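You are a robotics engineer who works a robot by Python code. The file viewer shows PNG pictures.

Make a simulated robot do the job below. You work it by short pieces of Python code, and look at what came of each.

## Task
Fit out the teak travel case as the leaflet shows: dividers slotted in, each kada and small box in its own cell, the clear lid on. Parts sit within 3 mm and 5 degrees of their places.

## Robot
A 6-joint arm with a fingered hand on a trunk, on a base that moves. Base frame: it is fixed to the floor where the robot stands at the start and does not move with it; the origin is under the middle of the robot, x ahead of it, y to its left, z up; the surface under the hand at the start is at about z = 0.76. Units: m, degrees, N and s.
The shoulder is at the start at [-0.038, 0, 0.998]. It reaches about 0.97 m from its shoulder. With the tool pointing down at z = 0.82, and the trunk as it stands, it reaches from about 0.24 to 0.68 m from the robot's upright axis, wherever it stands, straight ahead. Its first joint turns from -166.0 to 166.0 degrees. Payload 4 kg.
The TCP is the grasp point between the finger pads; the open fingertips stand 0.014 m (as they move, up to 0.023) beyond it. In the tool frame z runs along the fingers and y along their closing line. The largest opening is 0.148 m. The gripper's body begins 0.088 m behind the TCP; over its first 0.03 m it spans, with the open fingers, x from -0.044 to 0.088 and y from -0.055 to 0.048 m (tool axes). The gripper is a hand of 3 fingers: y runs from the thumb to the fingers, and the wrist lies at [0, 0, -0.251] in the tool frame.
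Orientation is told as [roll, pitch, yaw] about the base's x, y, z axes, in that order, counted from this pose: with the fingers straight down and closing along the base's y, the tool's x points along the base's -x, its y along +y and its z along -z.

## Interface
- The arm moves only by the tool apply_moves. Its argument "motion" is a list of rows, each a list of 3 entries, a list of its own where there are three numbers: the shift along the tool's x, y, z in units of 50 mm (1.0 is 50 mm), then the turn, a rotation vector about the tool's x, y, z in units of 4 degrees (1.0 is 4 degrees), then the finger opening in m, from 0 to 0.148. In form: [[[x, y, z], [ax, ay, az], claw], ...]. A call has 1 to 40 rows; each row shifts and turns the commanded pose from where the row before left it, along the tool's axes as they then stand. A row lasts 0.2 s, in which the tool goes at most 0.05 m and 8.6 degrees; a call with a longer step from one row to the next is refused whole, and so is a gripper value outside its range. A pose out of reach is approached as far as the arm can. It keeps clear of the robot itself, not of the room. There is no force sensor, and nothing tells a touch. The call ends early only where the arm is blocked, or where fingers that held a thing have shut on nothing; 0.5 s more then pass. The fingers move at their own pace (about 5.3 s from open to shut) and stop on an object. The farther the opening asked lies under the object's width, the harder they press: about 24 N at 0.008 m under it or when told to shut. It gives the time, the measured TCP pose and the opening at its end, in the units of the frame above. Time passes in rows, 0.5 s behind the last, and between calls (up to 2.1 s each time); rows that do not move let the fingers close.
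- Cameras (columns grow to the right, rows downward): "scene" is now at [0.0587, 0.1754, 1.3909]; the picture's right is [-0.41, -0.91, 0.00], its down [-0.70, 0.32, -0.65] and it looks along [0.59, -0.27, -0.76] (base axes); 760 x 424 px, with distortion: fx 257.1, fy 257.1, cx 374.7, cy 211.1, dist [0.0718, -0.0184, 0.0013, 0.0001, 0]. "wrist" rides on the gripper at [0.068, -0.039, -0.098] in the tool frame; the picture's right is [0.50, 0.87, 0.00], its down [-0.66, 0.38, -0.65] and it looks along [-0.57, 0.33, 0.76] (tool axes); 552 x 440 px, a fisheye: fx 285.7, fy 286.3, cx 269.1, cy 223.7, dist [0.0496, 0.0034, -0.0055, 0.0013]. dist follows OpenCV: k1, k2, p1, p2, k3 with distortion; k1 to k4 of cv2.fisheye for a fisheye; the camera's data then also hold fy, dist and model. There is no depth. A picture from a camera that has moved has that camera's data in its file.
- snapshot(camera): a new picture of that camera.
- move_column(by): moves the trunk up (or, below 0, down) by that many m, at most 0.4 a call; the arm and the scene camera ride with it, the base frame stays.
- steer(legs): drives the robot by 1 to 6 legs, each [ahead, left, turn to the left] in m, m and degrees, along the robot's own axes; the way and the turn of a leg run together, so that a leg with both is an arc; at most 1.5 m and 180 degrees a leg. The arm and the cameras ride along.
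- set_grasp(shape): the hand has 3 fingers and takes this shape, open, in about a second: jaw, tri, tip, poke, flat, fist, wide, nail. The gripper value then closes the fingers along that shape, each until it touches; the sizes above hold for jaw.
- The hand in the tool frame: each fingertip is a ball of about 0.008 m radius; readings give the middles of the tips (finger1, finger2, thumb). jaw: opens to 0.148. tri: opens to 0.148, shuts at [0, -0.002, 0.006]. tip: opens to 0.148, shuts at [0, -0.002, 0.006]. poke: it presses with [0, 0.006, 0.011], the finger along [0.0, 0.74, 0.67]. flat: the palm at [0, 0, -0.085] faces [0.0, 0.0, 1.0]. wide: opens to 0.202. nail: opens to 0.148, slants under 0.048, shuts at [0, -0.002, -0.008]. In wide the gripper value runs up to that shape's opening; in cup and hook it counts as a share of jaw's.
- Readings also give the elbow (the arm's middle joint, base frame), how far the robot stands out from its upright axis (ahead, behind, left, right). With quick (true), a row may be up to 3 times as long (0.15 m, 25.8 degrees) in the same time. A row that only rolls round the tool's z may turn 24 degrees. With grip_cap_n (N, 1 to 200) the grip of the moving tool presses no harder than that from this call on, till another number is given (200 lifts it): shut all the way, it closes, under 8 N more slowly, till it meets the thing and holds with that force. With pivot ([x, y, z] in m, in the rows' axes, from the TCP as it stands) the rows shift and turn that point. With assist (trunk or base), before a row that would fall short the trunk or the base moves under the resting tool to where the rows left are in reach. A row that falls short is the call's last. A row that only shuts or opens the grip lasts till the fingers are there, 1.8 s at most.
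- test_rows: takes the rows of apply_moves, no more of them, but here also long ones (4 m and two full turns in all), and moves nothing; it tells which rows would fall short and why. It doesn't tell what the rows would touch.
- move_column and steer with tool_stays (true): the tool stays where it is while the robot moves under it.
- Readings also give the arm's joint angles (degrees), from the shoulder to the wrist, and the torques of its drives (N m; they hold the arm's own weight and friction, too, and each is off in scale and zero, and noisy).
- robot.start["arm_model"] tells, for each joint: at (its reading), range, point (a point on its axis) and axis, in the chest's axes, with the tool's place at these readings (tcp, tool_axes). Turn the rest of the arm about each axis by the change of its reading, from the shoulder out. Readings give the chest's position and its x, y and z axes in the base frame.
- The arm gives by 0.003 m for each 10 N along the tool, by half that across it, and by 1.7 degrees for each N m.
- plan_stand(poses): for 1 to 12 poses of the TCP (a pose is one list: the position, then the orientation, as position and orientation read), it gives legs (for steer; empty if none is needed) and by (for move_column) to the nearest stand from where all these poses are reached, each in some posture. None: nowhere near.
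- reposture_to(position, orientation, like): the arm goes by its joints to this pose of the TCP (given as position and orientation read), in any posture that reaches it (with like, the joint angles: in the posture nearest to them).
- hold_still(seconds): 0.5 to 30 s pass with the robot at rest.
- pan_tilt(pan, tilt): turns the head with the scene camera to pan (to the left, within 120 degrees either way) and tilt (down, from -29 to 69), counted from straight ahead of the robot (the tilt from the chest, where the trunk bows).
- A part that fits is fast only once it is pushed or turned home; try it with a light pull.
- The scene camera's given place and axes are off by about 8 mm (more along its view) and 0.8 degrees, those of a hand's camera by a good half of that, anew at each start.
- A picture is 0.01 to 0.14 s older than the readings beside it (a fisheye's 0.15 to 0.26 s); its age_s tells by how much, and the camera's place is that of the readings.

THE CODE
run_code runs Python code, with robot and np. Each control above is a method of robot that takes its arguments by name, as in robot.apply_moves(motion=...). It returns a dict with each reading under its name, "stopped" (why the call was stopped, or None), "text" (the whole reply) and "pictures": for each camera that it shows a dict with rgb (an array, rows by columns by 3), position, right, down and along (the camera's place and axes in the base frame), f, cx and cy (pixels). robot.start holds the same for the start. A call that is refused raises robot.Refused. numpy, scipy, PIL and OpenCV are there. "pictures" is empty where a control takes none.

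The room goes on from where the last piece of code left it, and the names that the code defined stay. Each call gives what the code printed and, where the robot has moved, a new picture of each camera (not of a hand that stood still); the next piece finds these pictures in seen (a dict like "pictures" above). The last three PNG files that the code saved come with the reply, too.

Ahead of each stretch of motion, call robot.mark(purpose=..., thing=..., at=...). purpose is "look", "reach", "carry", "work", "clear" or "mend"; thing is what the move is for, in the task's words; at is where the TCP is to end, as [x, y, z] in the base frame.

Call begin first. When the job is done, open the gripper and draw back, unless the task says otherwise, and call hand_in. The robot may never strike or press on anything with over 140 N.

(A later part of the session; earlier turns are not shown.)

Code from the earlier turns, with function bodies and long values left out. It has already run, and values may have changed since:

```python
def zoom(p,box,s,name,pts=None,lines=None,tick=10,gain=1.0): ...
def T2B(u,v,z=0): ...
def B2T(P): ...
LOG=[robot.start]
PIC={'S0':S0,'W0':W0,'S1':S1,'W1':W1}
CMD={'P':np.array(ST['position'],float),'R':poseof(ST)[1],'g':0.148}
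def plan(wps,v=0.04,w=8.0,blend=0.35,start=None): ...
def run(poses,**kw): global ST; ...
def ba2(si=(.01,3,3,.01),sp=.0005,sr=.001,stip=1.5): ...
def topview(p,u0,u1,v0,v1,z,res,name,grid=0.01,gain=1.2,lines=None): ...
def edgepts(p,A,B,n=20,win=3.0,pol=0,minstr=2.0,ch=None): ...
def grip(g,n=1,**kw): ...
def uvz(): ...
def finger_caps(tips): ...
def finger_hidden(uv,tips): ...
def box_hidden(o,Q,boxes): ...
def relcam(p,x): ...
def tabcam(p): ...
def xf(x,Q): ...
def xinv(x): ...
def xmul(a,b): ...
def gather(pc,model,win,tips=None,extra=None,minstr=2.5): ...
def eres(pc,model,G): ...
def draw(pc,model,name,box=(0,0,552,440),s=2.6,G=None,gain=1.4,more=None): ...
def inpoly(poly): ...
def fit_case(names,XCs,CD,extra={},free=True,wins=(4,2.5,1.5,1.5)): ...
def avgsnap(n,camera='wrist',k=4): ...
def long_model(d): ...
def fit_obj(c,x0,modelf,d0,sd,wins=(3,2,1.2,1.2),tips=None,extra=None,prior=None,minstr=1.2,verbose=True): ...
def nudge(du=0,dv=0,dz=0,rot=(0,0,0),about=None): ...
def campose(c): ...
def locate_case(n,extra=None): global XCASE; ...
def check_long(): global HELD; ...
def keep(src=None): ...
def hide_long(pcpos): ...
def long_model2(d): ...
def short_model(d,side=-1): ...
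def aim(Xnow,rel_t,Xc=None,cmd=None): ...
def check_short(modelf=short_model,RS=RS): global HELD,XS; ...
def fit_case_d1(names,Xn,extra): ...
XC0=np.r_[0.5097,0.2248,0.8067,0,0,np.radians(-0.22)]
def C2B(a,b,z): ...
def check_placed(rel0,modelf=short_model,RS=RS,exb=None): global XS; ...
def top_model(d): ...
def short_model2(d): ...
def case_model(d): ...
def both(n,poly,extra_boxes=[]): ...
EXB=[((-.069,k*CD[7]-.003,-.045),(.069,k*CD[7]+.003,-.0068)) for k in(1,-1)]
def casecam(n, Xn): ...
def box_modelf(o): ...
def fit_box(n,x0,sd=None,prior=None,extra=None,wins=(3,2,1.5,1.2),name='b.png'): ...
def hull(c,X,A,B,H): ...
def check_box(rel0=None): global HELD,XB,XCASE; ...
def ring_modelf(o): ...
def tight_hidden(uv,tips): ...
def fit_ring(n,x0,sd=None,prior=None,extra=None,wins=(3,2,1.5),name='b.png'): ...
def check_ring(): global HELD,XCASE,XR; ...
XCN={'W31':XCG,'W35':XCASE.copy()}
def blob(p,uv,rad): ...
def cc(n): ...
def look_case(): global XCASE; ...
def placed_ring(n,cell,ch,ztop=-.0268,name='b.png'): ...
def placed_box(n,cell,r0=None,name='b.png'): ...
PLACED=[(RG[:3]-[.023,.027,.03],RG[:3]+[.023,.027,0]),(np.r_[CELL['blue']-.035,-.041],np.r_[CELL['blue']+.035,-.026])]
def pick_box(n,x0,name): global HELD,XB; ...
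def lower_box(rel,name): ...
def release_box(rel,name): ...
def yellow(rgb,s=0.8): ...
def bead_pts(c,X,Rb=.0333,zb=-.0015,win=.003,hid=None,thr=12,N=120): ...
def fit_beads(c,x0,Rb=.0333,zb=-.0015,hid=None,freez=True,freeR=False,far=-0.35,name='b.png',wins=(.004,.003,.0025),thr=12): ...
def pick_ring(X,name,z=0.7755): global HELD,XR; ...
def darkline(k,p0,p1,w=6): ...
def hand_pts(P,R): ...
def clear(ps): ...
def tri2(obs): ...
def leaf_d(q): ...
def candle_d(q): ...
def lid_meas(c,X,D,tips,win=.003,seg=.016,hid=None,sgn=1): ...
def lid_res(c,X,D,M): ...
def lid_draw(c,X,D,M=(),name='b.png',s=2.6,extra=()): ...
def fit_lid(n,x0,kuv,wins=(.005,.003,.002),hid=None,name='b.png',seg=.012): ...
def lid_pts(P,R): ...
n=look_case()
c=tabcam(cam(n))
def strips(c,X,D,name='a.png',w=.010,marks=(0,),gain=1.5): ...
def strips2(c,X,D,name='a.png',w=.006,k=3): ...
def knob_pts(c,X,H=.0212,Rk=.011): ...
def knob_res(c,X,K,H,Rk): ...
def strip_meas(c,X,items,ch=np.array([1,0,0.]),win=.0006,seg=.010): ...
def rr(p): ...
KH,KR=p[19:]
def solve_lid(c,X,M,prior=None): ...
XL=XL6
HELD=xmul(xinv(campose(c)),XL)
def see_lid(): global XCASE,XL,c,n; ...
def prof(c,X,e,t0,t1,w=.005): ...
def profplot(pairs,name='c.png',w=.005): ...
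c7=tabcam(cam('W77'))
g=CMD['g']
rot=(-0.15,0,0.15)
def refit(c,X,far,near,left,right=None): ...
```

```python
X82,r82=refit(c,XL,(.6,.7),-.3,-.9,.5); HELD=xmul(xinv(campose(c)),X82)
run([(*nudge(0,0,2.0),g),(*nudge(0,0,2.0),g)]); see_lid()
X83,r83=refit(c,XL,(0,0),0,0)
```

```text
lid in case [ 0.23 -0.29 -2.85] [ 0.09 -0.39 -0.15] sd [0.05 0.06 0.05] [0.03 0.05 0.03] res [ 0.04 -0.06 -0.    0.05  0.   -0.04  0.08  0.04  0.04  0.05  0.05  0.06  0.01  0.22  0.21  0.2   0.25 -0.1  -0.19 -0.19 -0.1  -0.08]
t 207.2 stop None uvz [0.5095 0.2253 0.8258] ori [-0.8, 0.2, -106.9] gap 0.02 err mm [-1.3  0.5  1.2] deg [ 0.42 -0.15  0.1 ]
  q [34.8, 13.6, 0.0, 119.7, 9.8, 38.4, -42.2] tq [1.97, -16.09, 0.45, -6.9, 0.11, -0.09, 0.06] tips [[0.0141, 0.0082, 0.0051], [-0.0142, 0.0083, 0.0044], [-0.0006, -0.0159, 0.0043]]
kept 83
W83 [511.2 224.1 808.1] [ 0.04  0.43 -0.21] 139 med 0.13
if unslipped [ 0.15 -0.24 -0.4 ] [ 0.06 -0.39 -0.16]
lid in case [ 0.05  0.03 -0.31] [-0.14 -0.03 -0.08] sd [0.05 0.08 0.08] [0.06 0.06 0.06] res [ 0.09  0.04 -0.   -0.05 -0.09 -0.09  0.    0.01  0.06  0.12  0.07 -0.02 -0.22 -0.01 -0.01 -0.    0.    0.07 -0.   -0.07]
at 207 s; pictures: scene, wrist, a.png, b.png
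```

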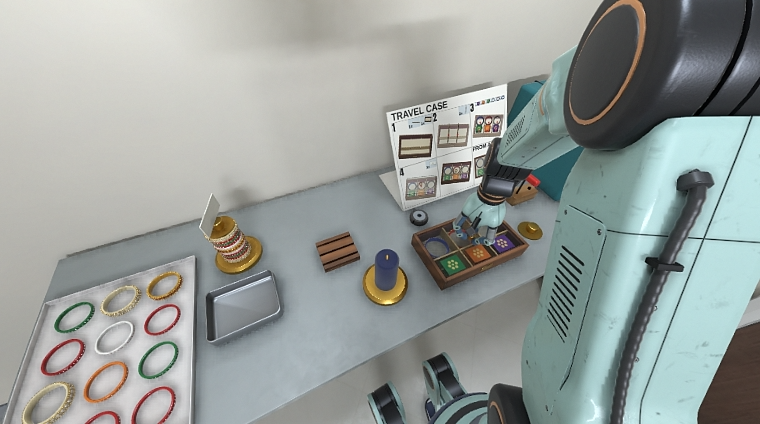

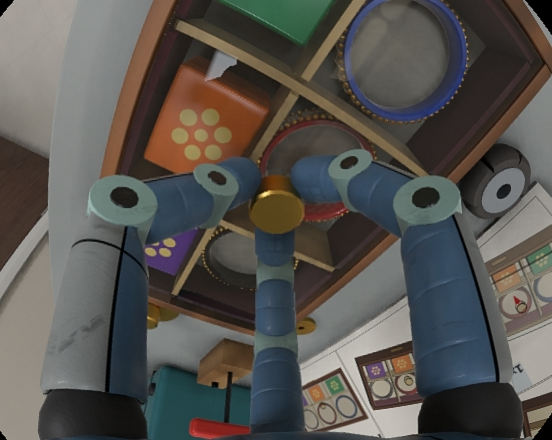

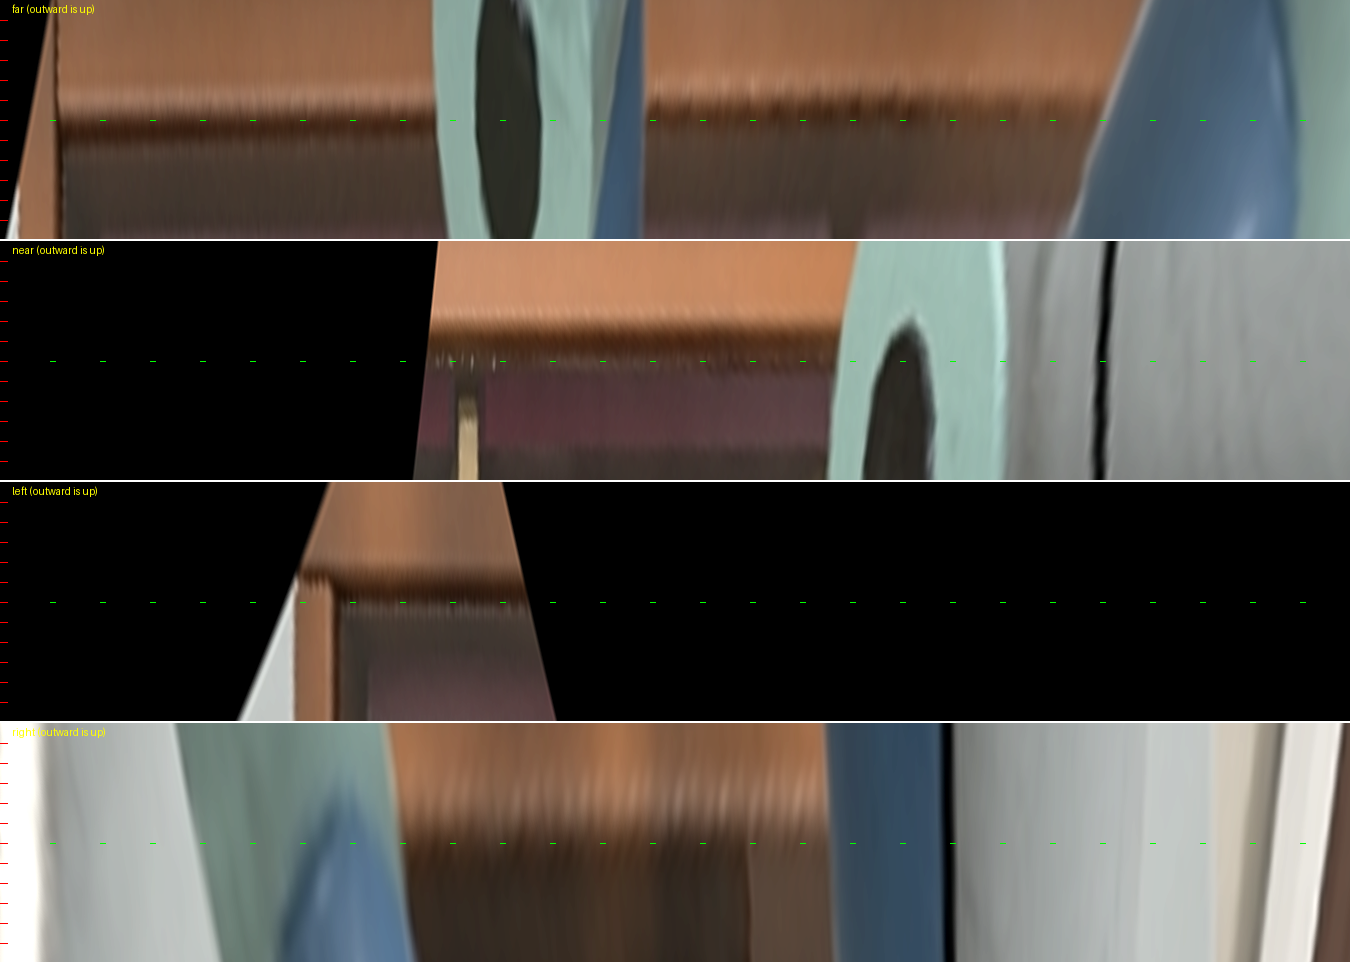

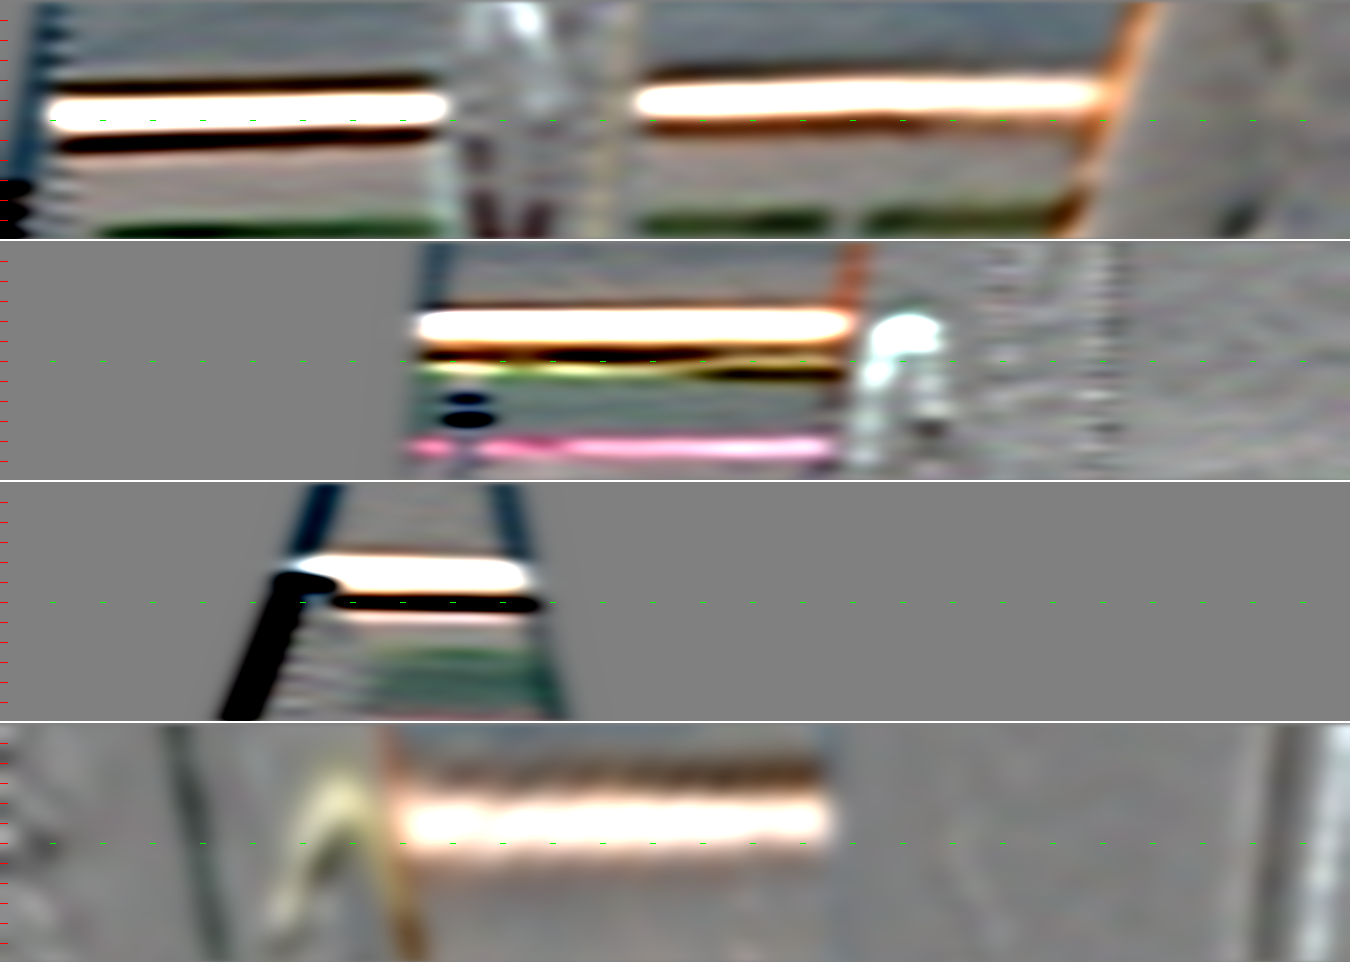

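```python
HELD=xmul(xinv(campose(c)),X83); Z0=CMD['P'][2]
robot.mark(purpose='work',thing='clear lid',at=nudge(0,0,-3.4)[0].tolist())
run([(*nudge(0,0,3.5),g),(*nudge(0,0,6.5),g),(*nudge(0,0,6.5),g)]); see_lid()
```

```text
t 207.9 stop None uvz [0.511  0.2262 0.8341] ori [-0.8, 0.2, -106.9] gap 0.02 err mm [0.2 1.3 3. ] deg [ 0.42 -0.15  0.1 ]
  q [34.9, 12.8, 0.0, 119.4, 9.6, 39.5, -42.1] tq [1.78, -15.73, 0.74, -6.78, 0.12, -0.05, 0.08] tips [[0.0141, 0.0082, 0.0051], [-0.0142, 0.0083, 0.0044], [-0.0006, -0.0159, 0.0043]]
kept 84
W84 [511.4 225.5 809.4] [ 0.04  0.52 -0.18] 142 med 0.1
if unslipped [ 0.01 -0.75  5.85] [-0.16 -0.1  -0.08]
at 208 s; pictures: scene, wrist, a.png, b.png
```

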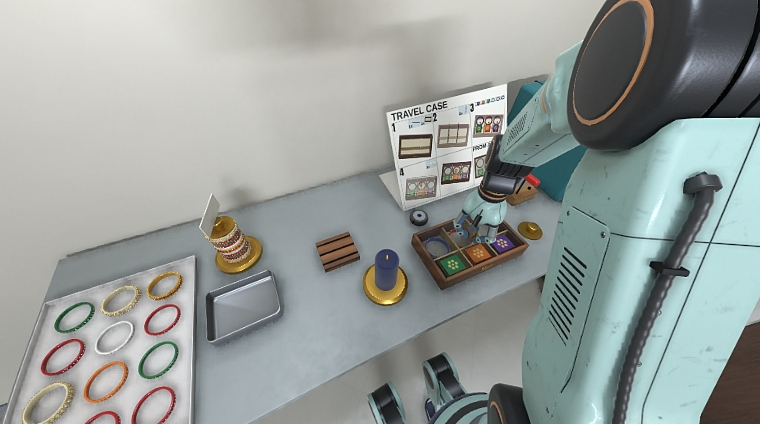

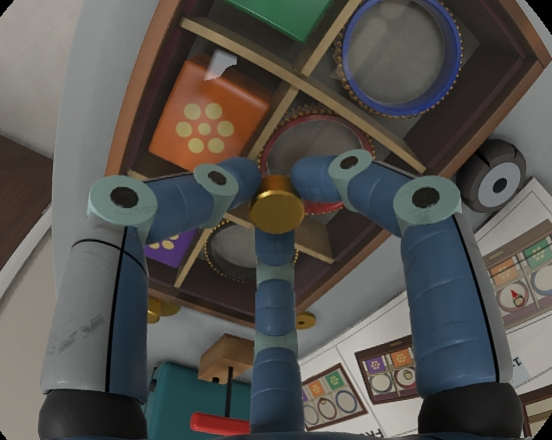

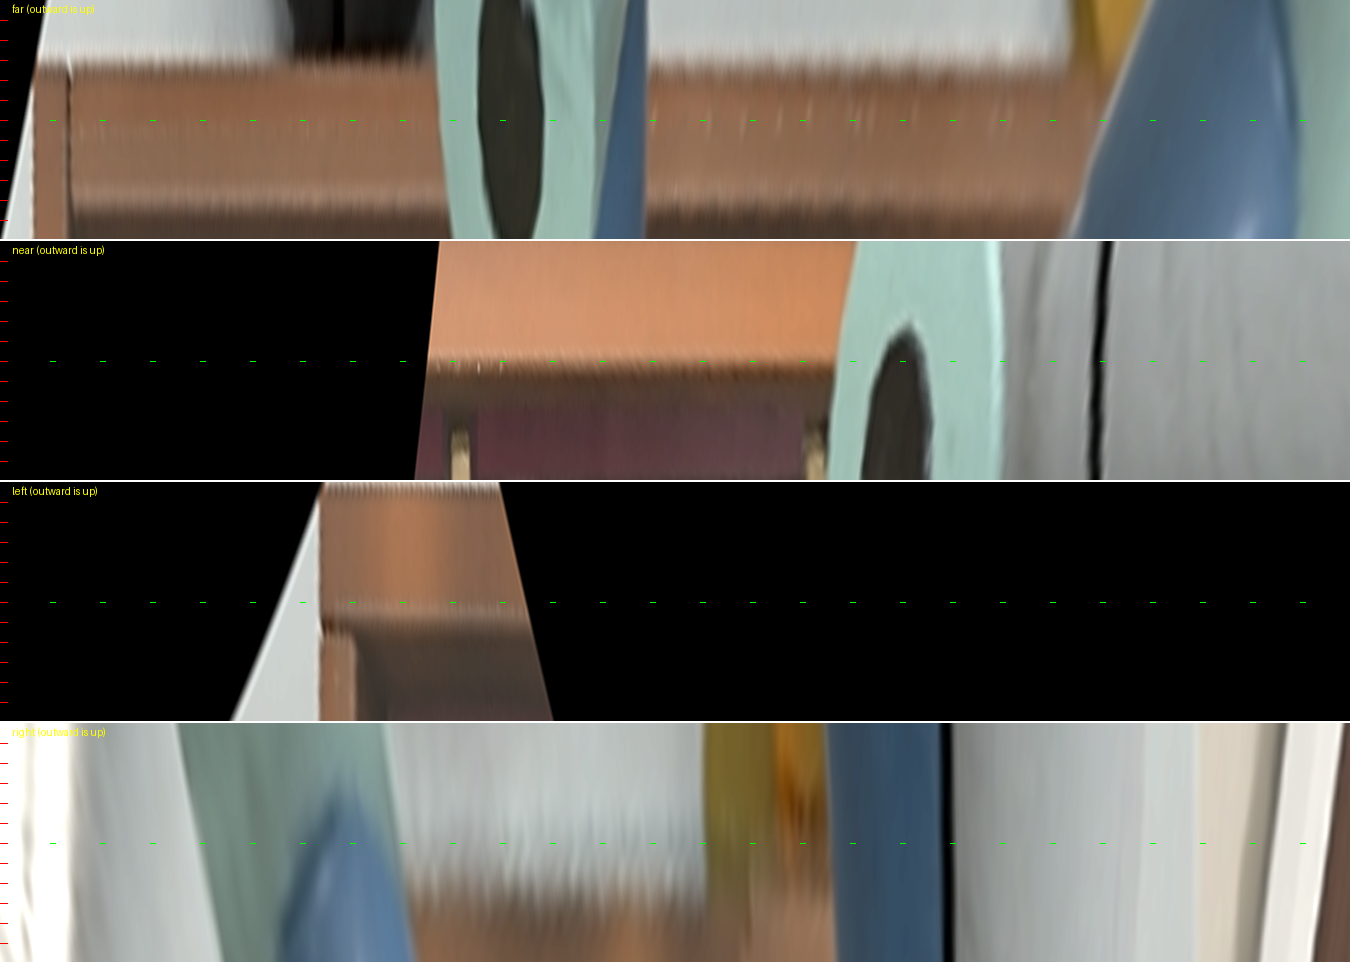

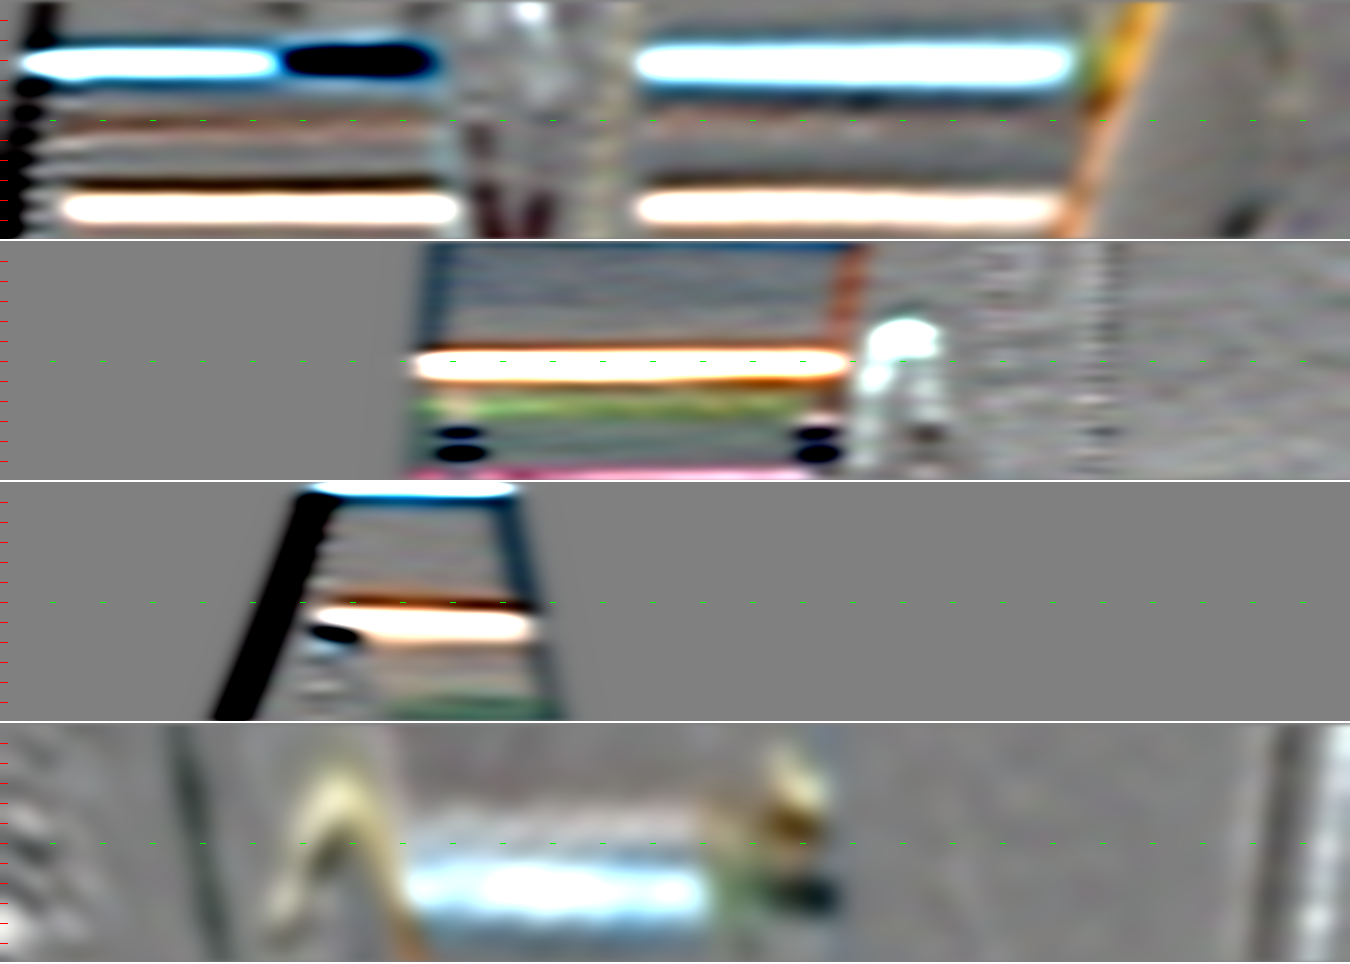

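```python
run([(*nudge(0,.3,-1.5),g),(*nudge(0,.3,-3.7),g),(*nudge(0,.3,-6),g),(*nudge(0,.3,-8.5),g),(*nudge(0,.3,-8.5),g)]); see_lid()
X85,r85=refit(c,XL,(0,0),0,0)
```

```text
t 209.0 stop None uvz [0.5094 0.226  0.8239] ori [-0.8, 0.2, -106.9] gap 0.02 err mm [-1.4  0.9  1.3] deg [ 0.42 -0.15  0.1 ]
  q [34.8, 13.8, 0.0, 119.9, 9.9, 38.1, -42.3] tq [2.07, -16.07, 0.4, -6.31, 0.21, -0.22, 0.02] tips [[0.0141, 0.0082, 0.0051], [-0.0142, 0.0083, 0.0044], [-0.0006, -0.0159, 0.0043]]
kept 85
W85 [510.3 224.  807.4] [ 0.89 -1.34 -0.1 ] 113 med 0.24
if unslipped [ 0.13 -0.04 -1.5 ] [-0.99  1.72 -0.21]
lid in case [ 0.13 -0.03 -1.48] [-1.    1.69 -0.14] sd [0.05 0.08 0.08] [0.06 0.06 0.06] res [-0.04 -0.   -0.02 -0.03  0.05  0.04 -0.06 -0.08  0.11  0.1   0.08 -0.03 -0.15  0.01 -0.03 -0.01 -0.    0.04  0.   -0.04]
at 209 s; pictures: scene, wrist, a.png, b.png
```

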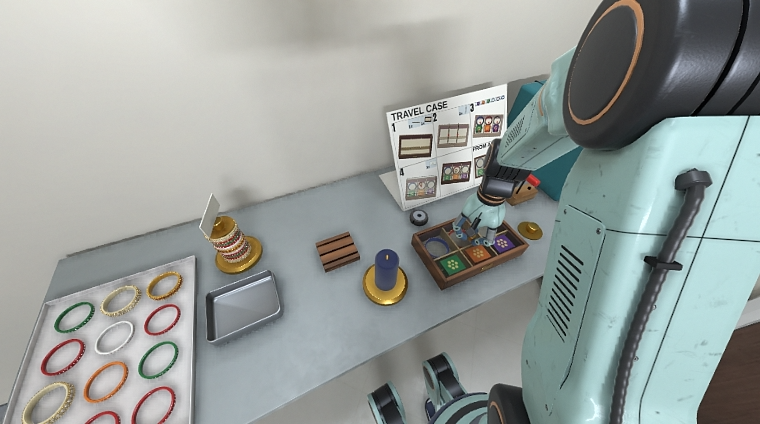

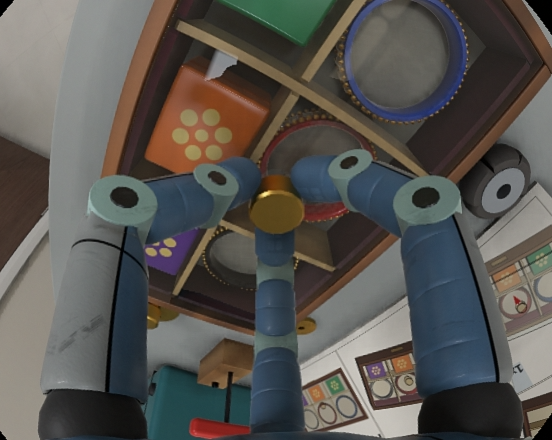

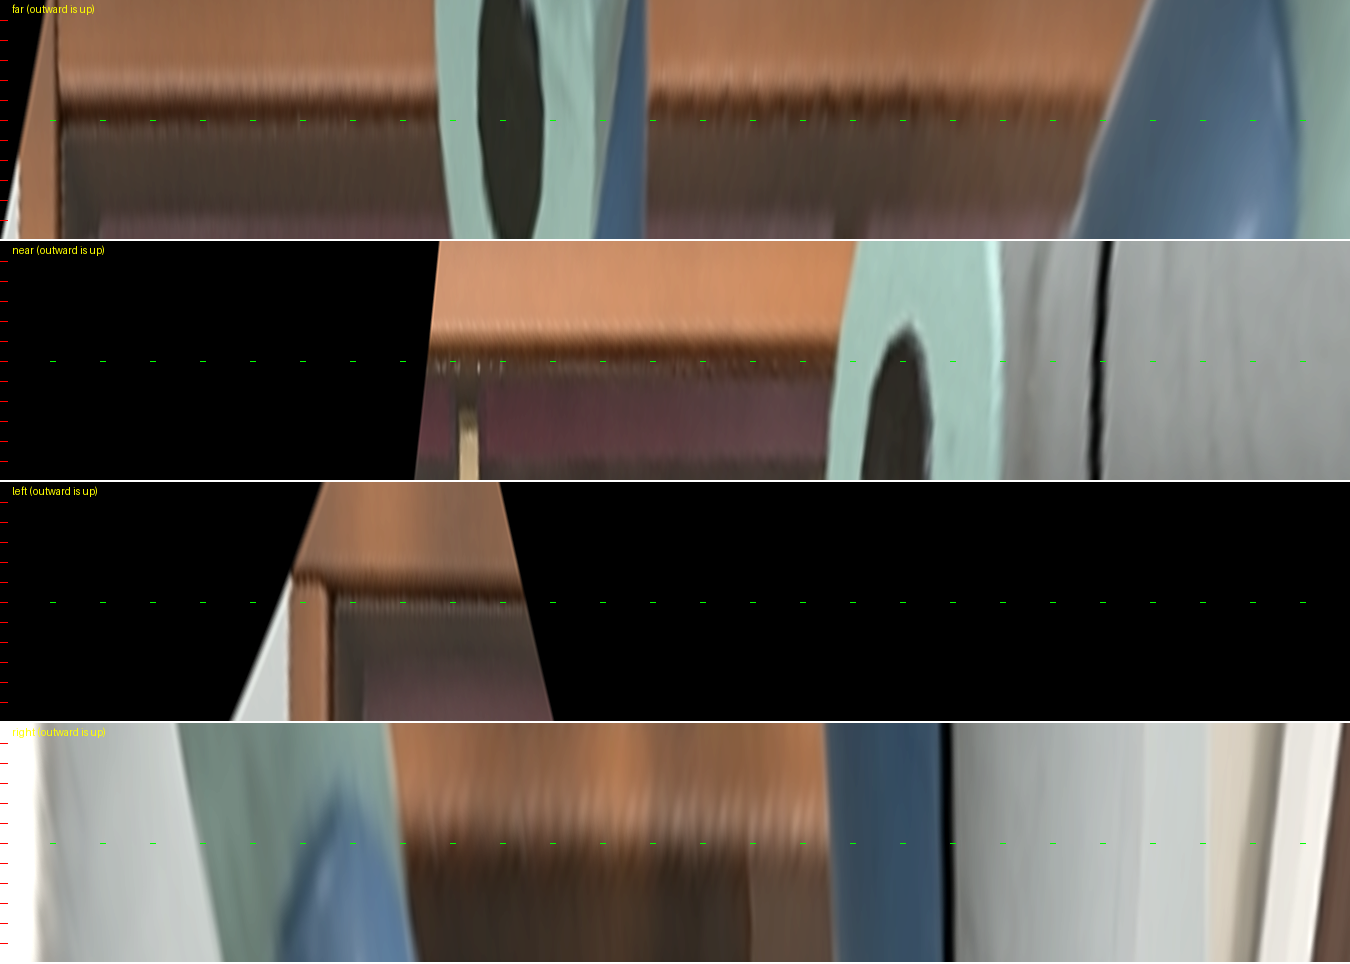

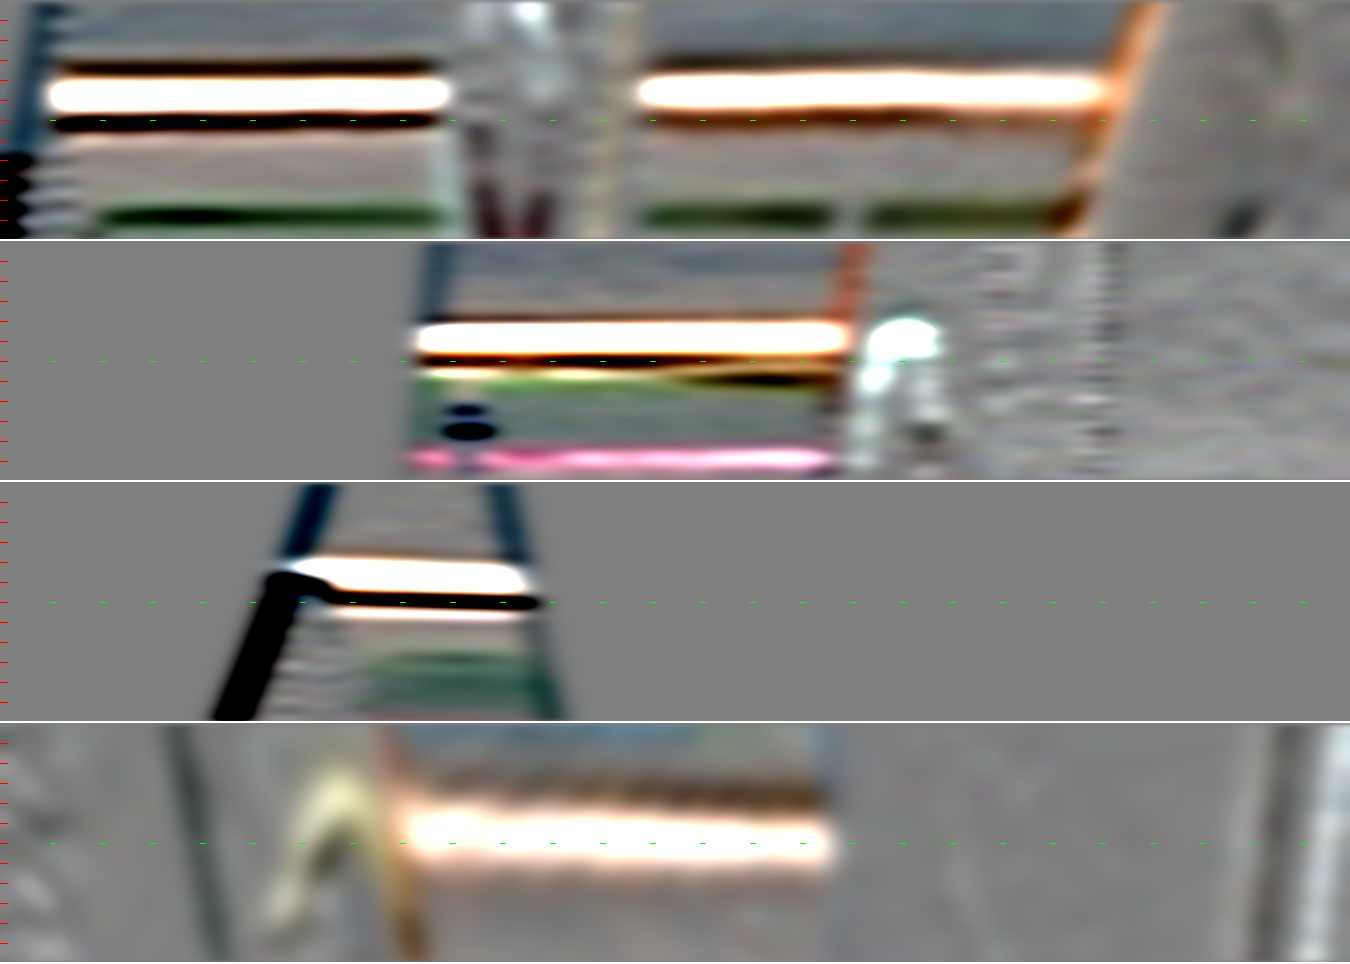

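```python
XCASE=XCN['W80'].copy(); locate_case(n,both(n,None,EXB+PLACED)); r=xmul(xinv(XCASE),X85); print(r[:3]*1000,np.degrees(r[3:])); assert r[2]<.0012 and np.abs(np.degrees(r[3:])).max()<.7
run([(*nudge(0,0,-d),g) for d in(2,4.5,7.5,10.5,13,13)]); XCASE=XCN['W81'].copy(); see_lid()
print(knob_res(c,XL,knob_pts(c,XL,KH,KR),KH,KR).round(2))
```

```text
W85 [510.7 223.9 806. ] [ 0.02  0.38 -0.21] 141 med 0.13
[-0.2319  0.132  -0.0335] [-0.1282 -0.0298 -0.0234]
t 210.3 stop None uvz [0.5101 0.2259 0.8204] ori [-0.6, 0.0, -106.8] gap 0.0221 err mm [-0.7  0.8 10.8] deg [ 0.17 -0.28  0.2 ]
  q [34.7, 14.3, 0.0, 119.7, 9.8, 37.5, -42.2] tq [0.47, -3.92, 0.61, -1.85, 0.27, -1.21, 0.02] tips [[0.0138, 0.0081, 0.0042], [-0.0139, 0.0077, 0.0043], [0.0, -0.0161, 0.0039]]
kept 86
W86 [511.6 224.4 806.5] [ 0.02  0.48 -0.18] 133 med 0.1
if unslipped [ 0.01 -0.06 -4.27] [-0.31 -0.24 -0.05]
[0.6 0.8 0.8 0.7 0.7 0.8 1.1 1.3 1.4 1.4 1.5 1.4 1.4 1.5 1.3 1.2 0.9 0.7 0.8 0.8 1.  0.6 0.5 0.3]
at 210 s; pictures: scene, wrist, a.png, b.png
```

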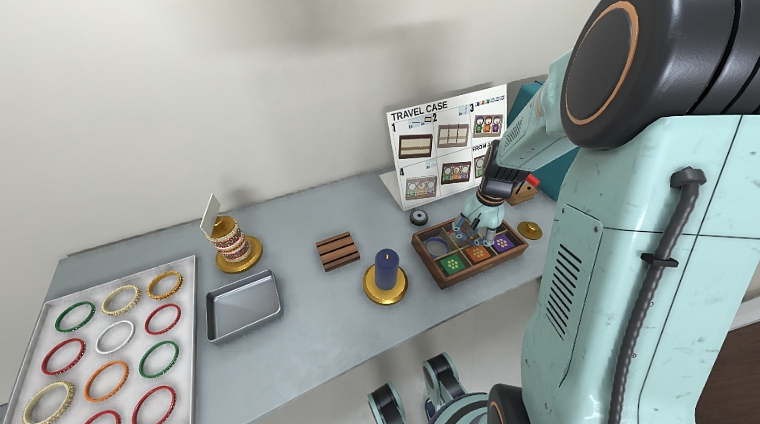

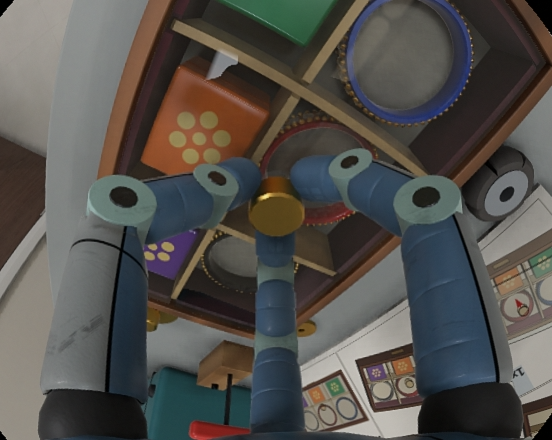

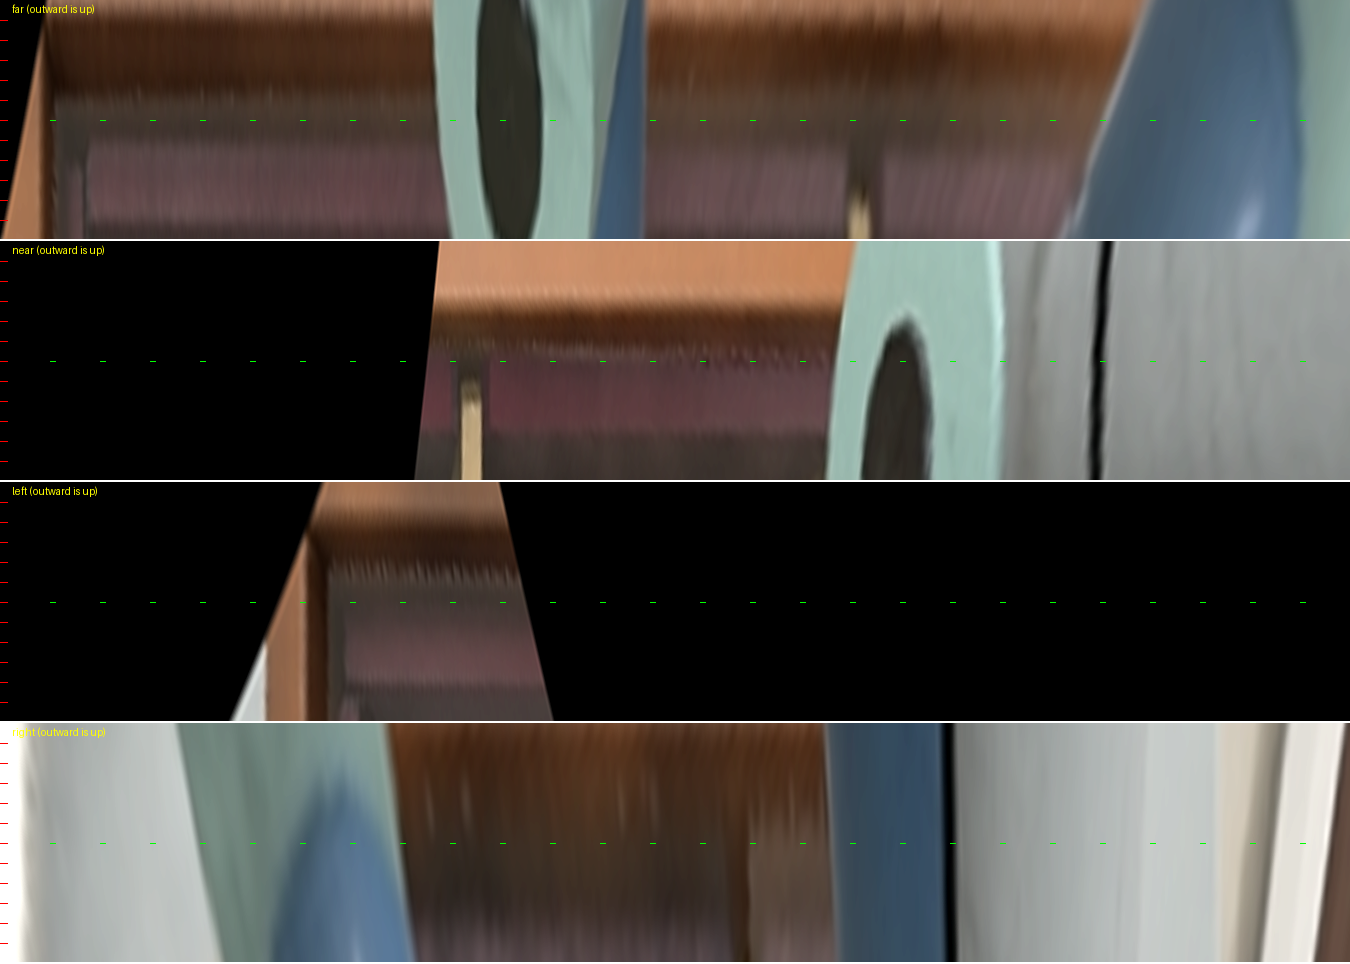

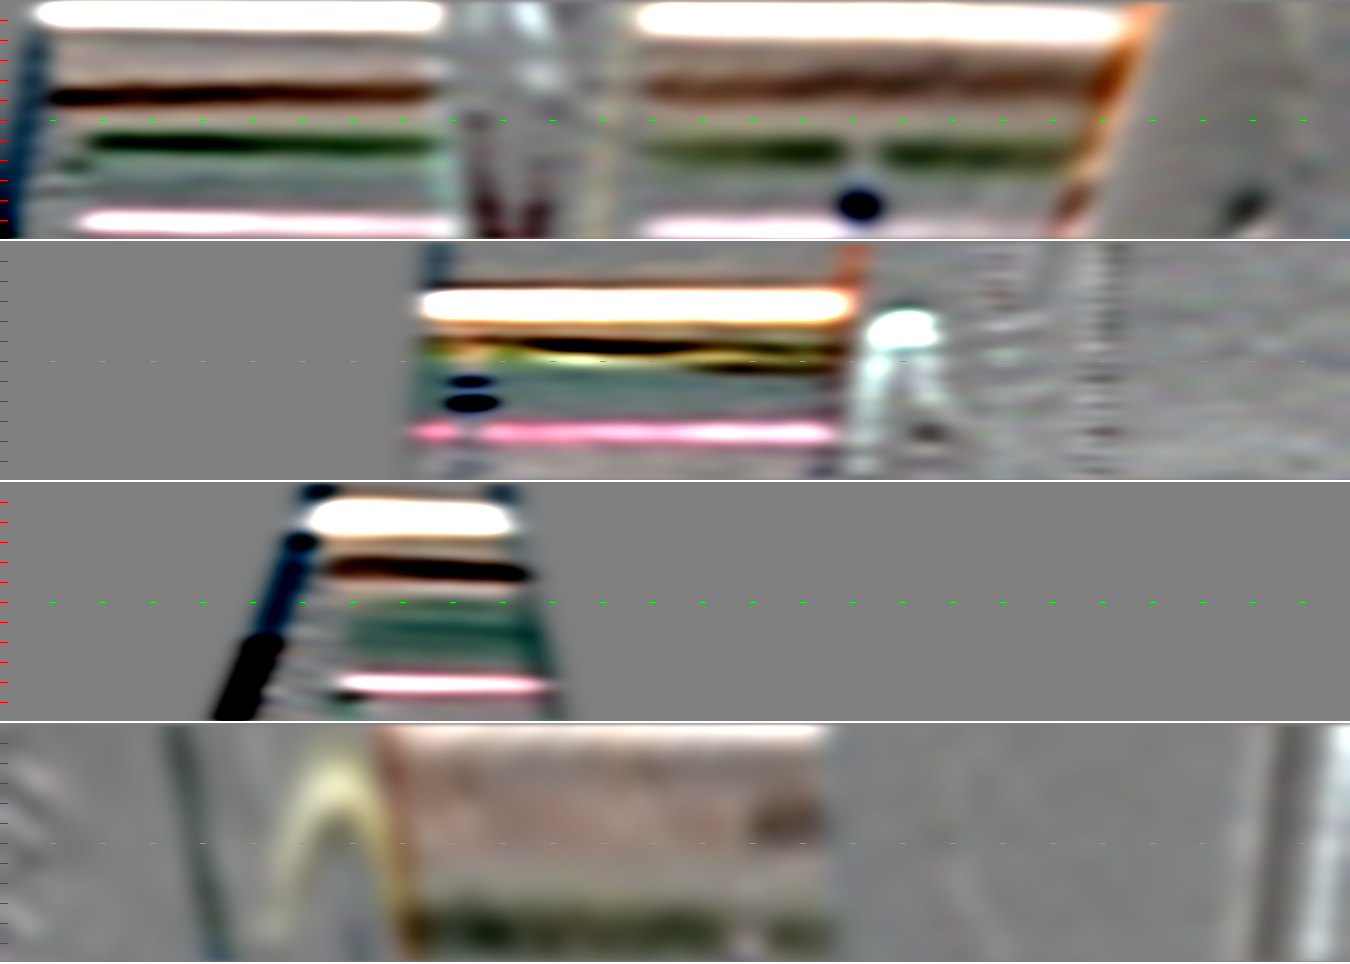

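```python
X86,r86=refit(c,XL,(1.2,1.75),.8,1.6,1.2); assert -.0036<r86[2]<-.002
Pe=T2B(0.485,0.225,0.945)
robot.mark(purpose='clear',thing='clear lid',at=Pe.tolist())
Pu,Ru=nudge(0,0,9.5); Pv,_=nudge(0,0,11)
ps=[(*nudge(0,0,5),g),(Pu,Ru,g),(Pu,Ru,0.038)]
ps+=plan([(Pu+[0,0,.035],None,0.06,0.014),(Pe,None,0.075,0.03)],start=dict(P=Pu,R=Ru,g=.038)); ps+=[ps[-1]]
run(ps)
XCASE=XC0.copy(); n=look_case(); avgsnap(n,k=10); avgsnap('S'+n[1:],'scene',k=6)
topview(cc(n),-.095,.095,-.15,.15,-.003,0.00022,'b.png'); zoom(PIC['S'+n[1:]],(390,180,560,310),7,'c.png')
```

```text
lid in case [-0.04 -0.11 -2.83] [ 0.07 -0.42  0.51] sd [0.05 0.06 0.04] [0.03 0.05 0.04] res [-0.02  0.03  0.08  0.03 -0.02 -0.02 -0.1  -0.   -0.05  0.2   0.05  0.1   0.05  0.21  0.13  0.15  0.16 -0.03 -0.21 -0.21 -0.1  -0.05]
t 213.6 stop None uvz [0.4836 0.2265 0.9448] ori [-0.7, 0.0, -106.8] gap 0.0751 err mm [-1.4  1.5 -0.2] deg [ 0.2  -0.19  0.2 ]
  q [39.1, -0.6, 0.0, 116.7, 8.0, 55.8, -43.3] tq [2.13, -11.96, 0.73, -7.82, 0.06, -0.05, -0.02] tips [[0.039, 0.0228, 0.0051], [-0.0385, 0.0225, 0.0056], [0.0003, -0.0455, 0.0056]]
kept 87
W87 [511.  223.8 807.2] [ 0.14  0.41 -0.12] 259 med 0.17
 tcp [-28.4   2.4 137.1] tips [[-5.7, 41.4, 131.8], [-5.7, -36.1, 131.6], [-73.9, 2.4, 131.8]]
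at 214 s; pictures: scene, wrist, a.png, b.png, c.png
```

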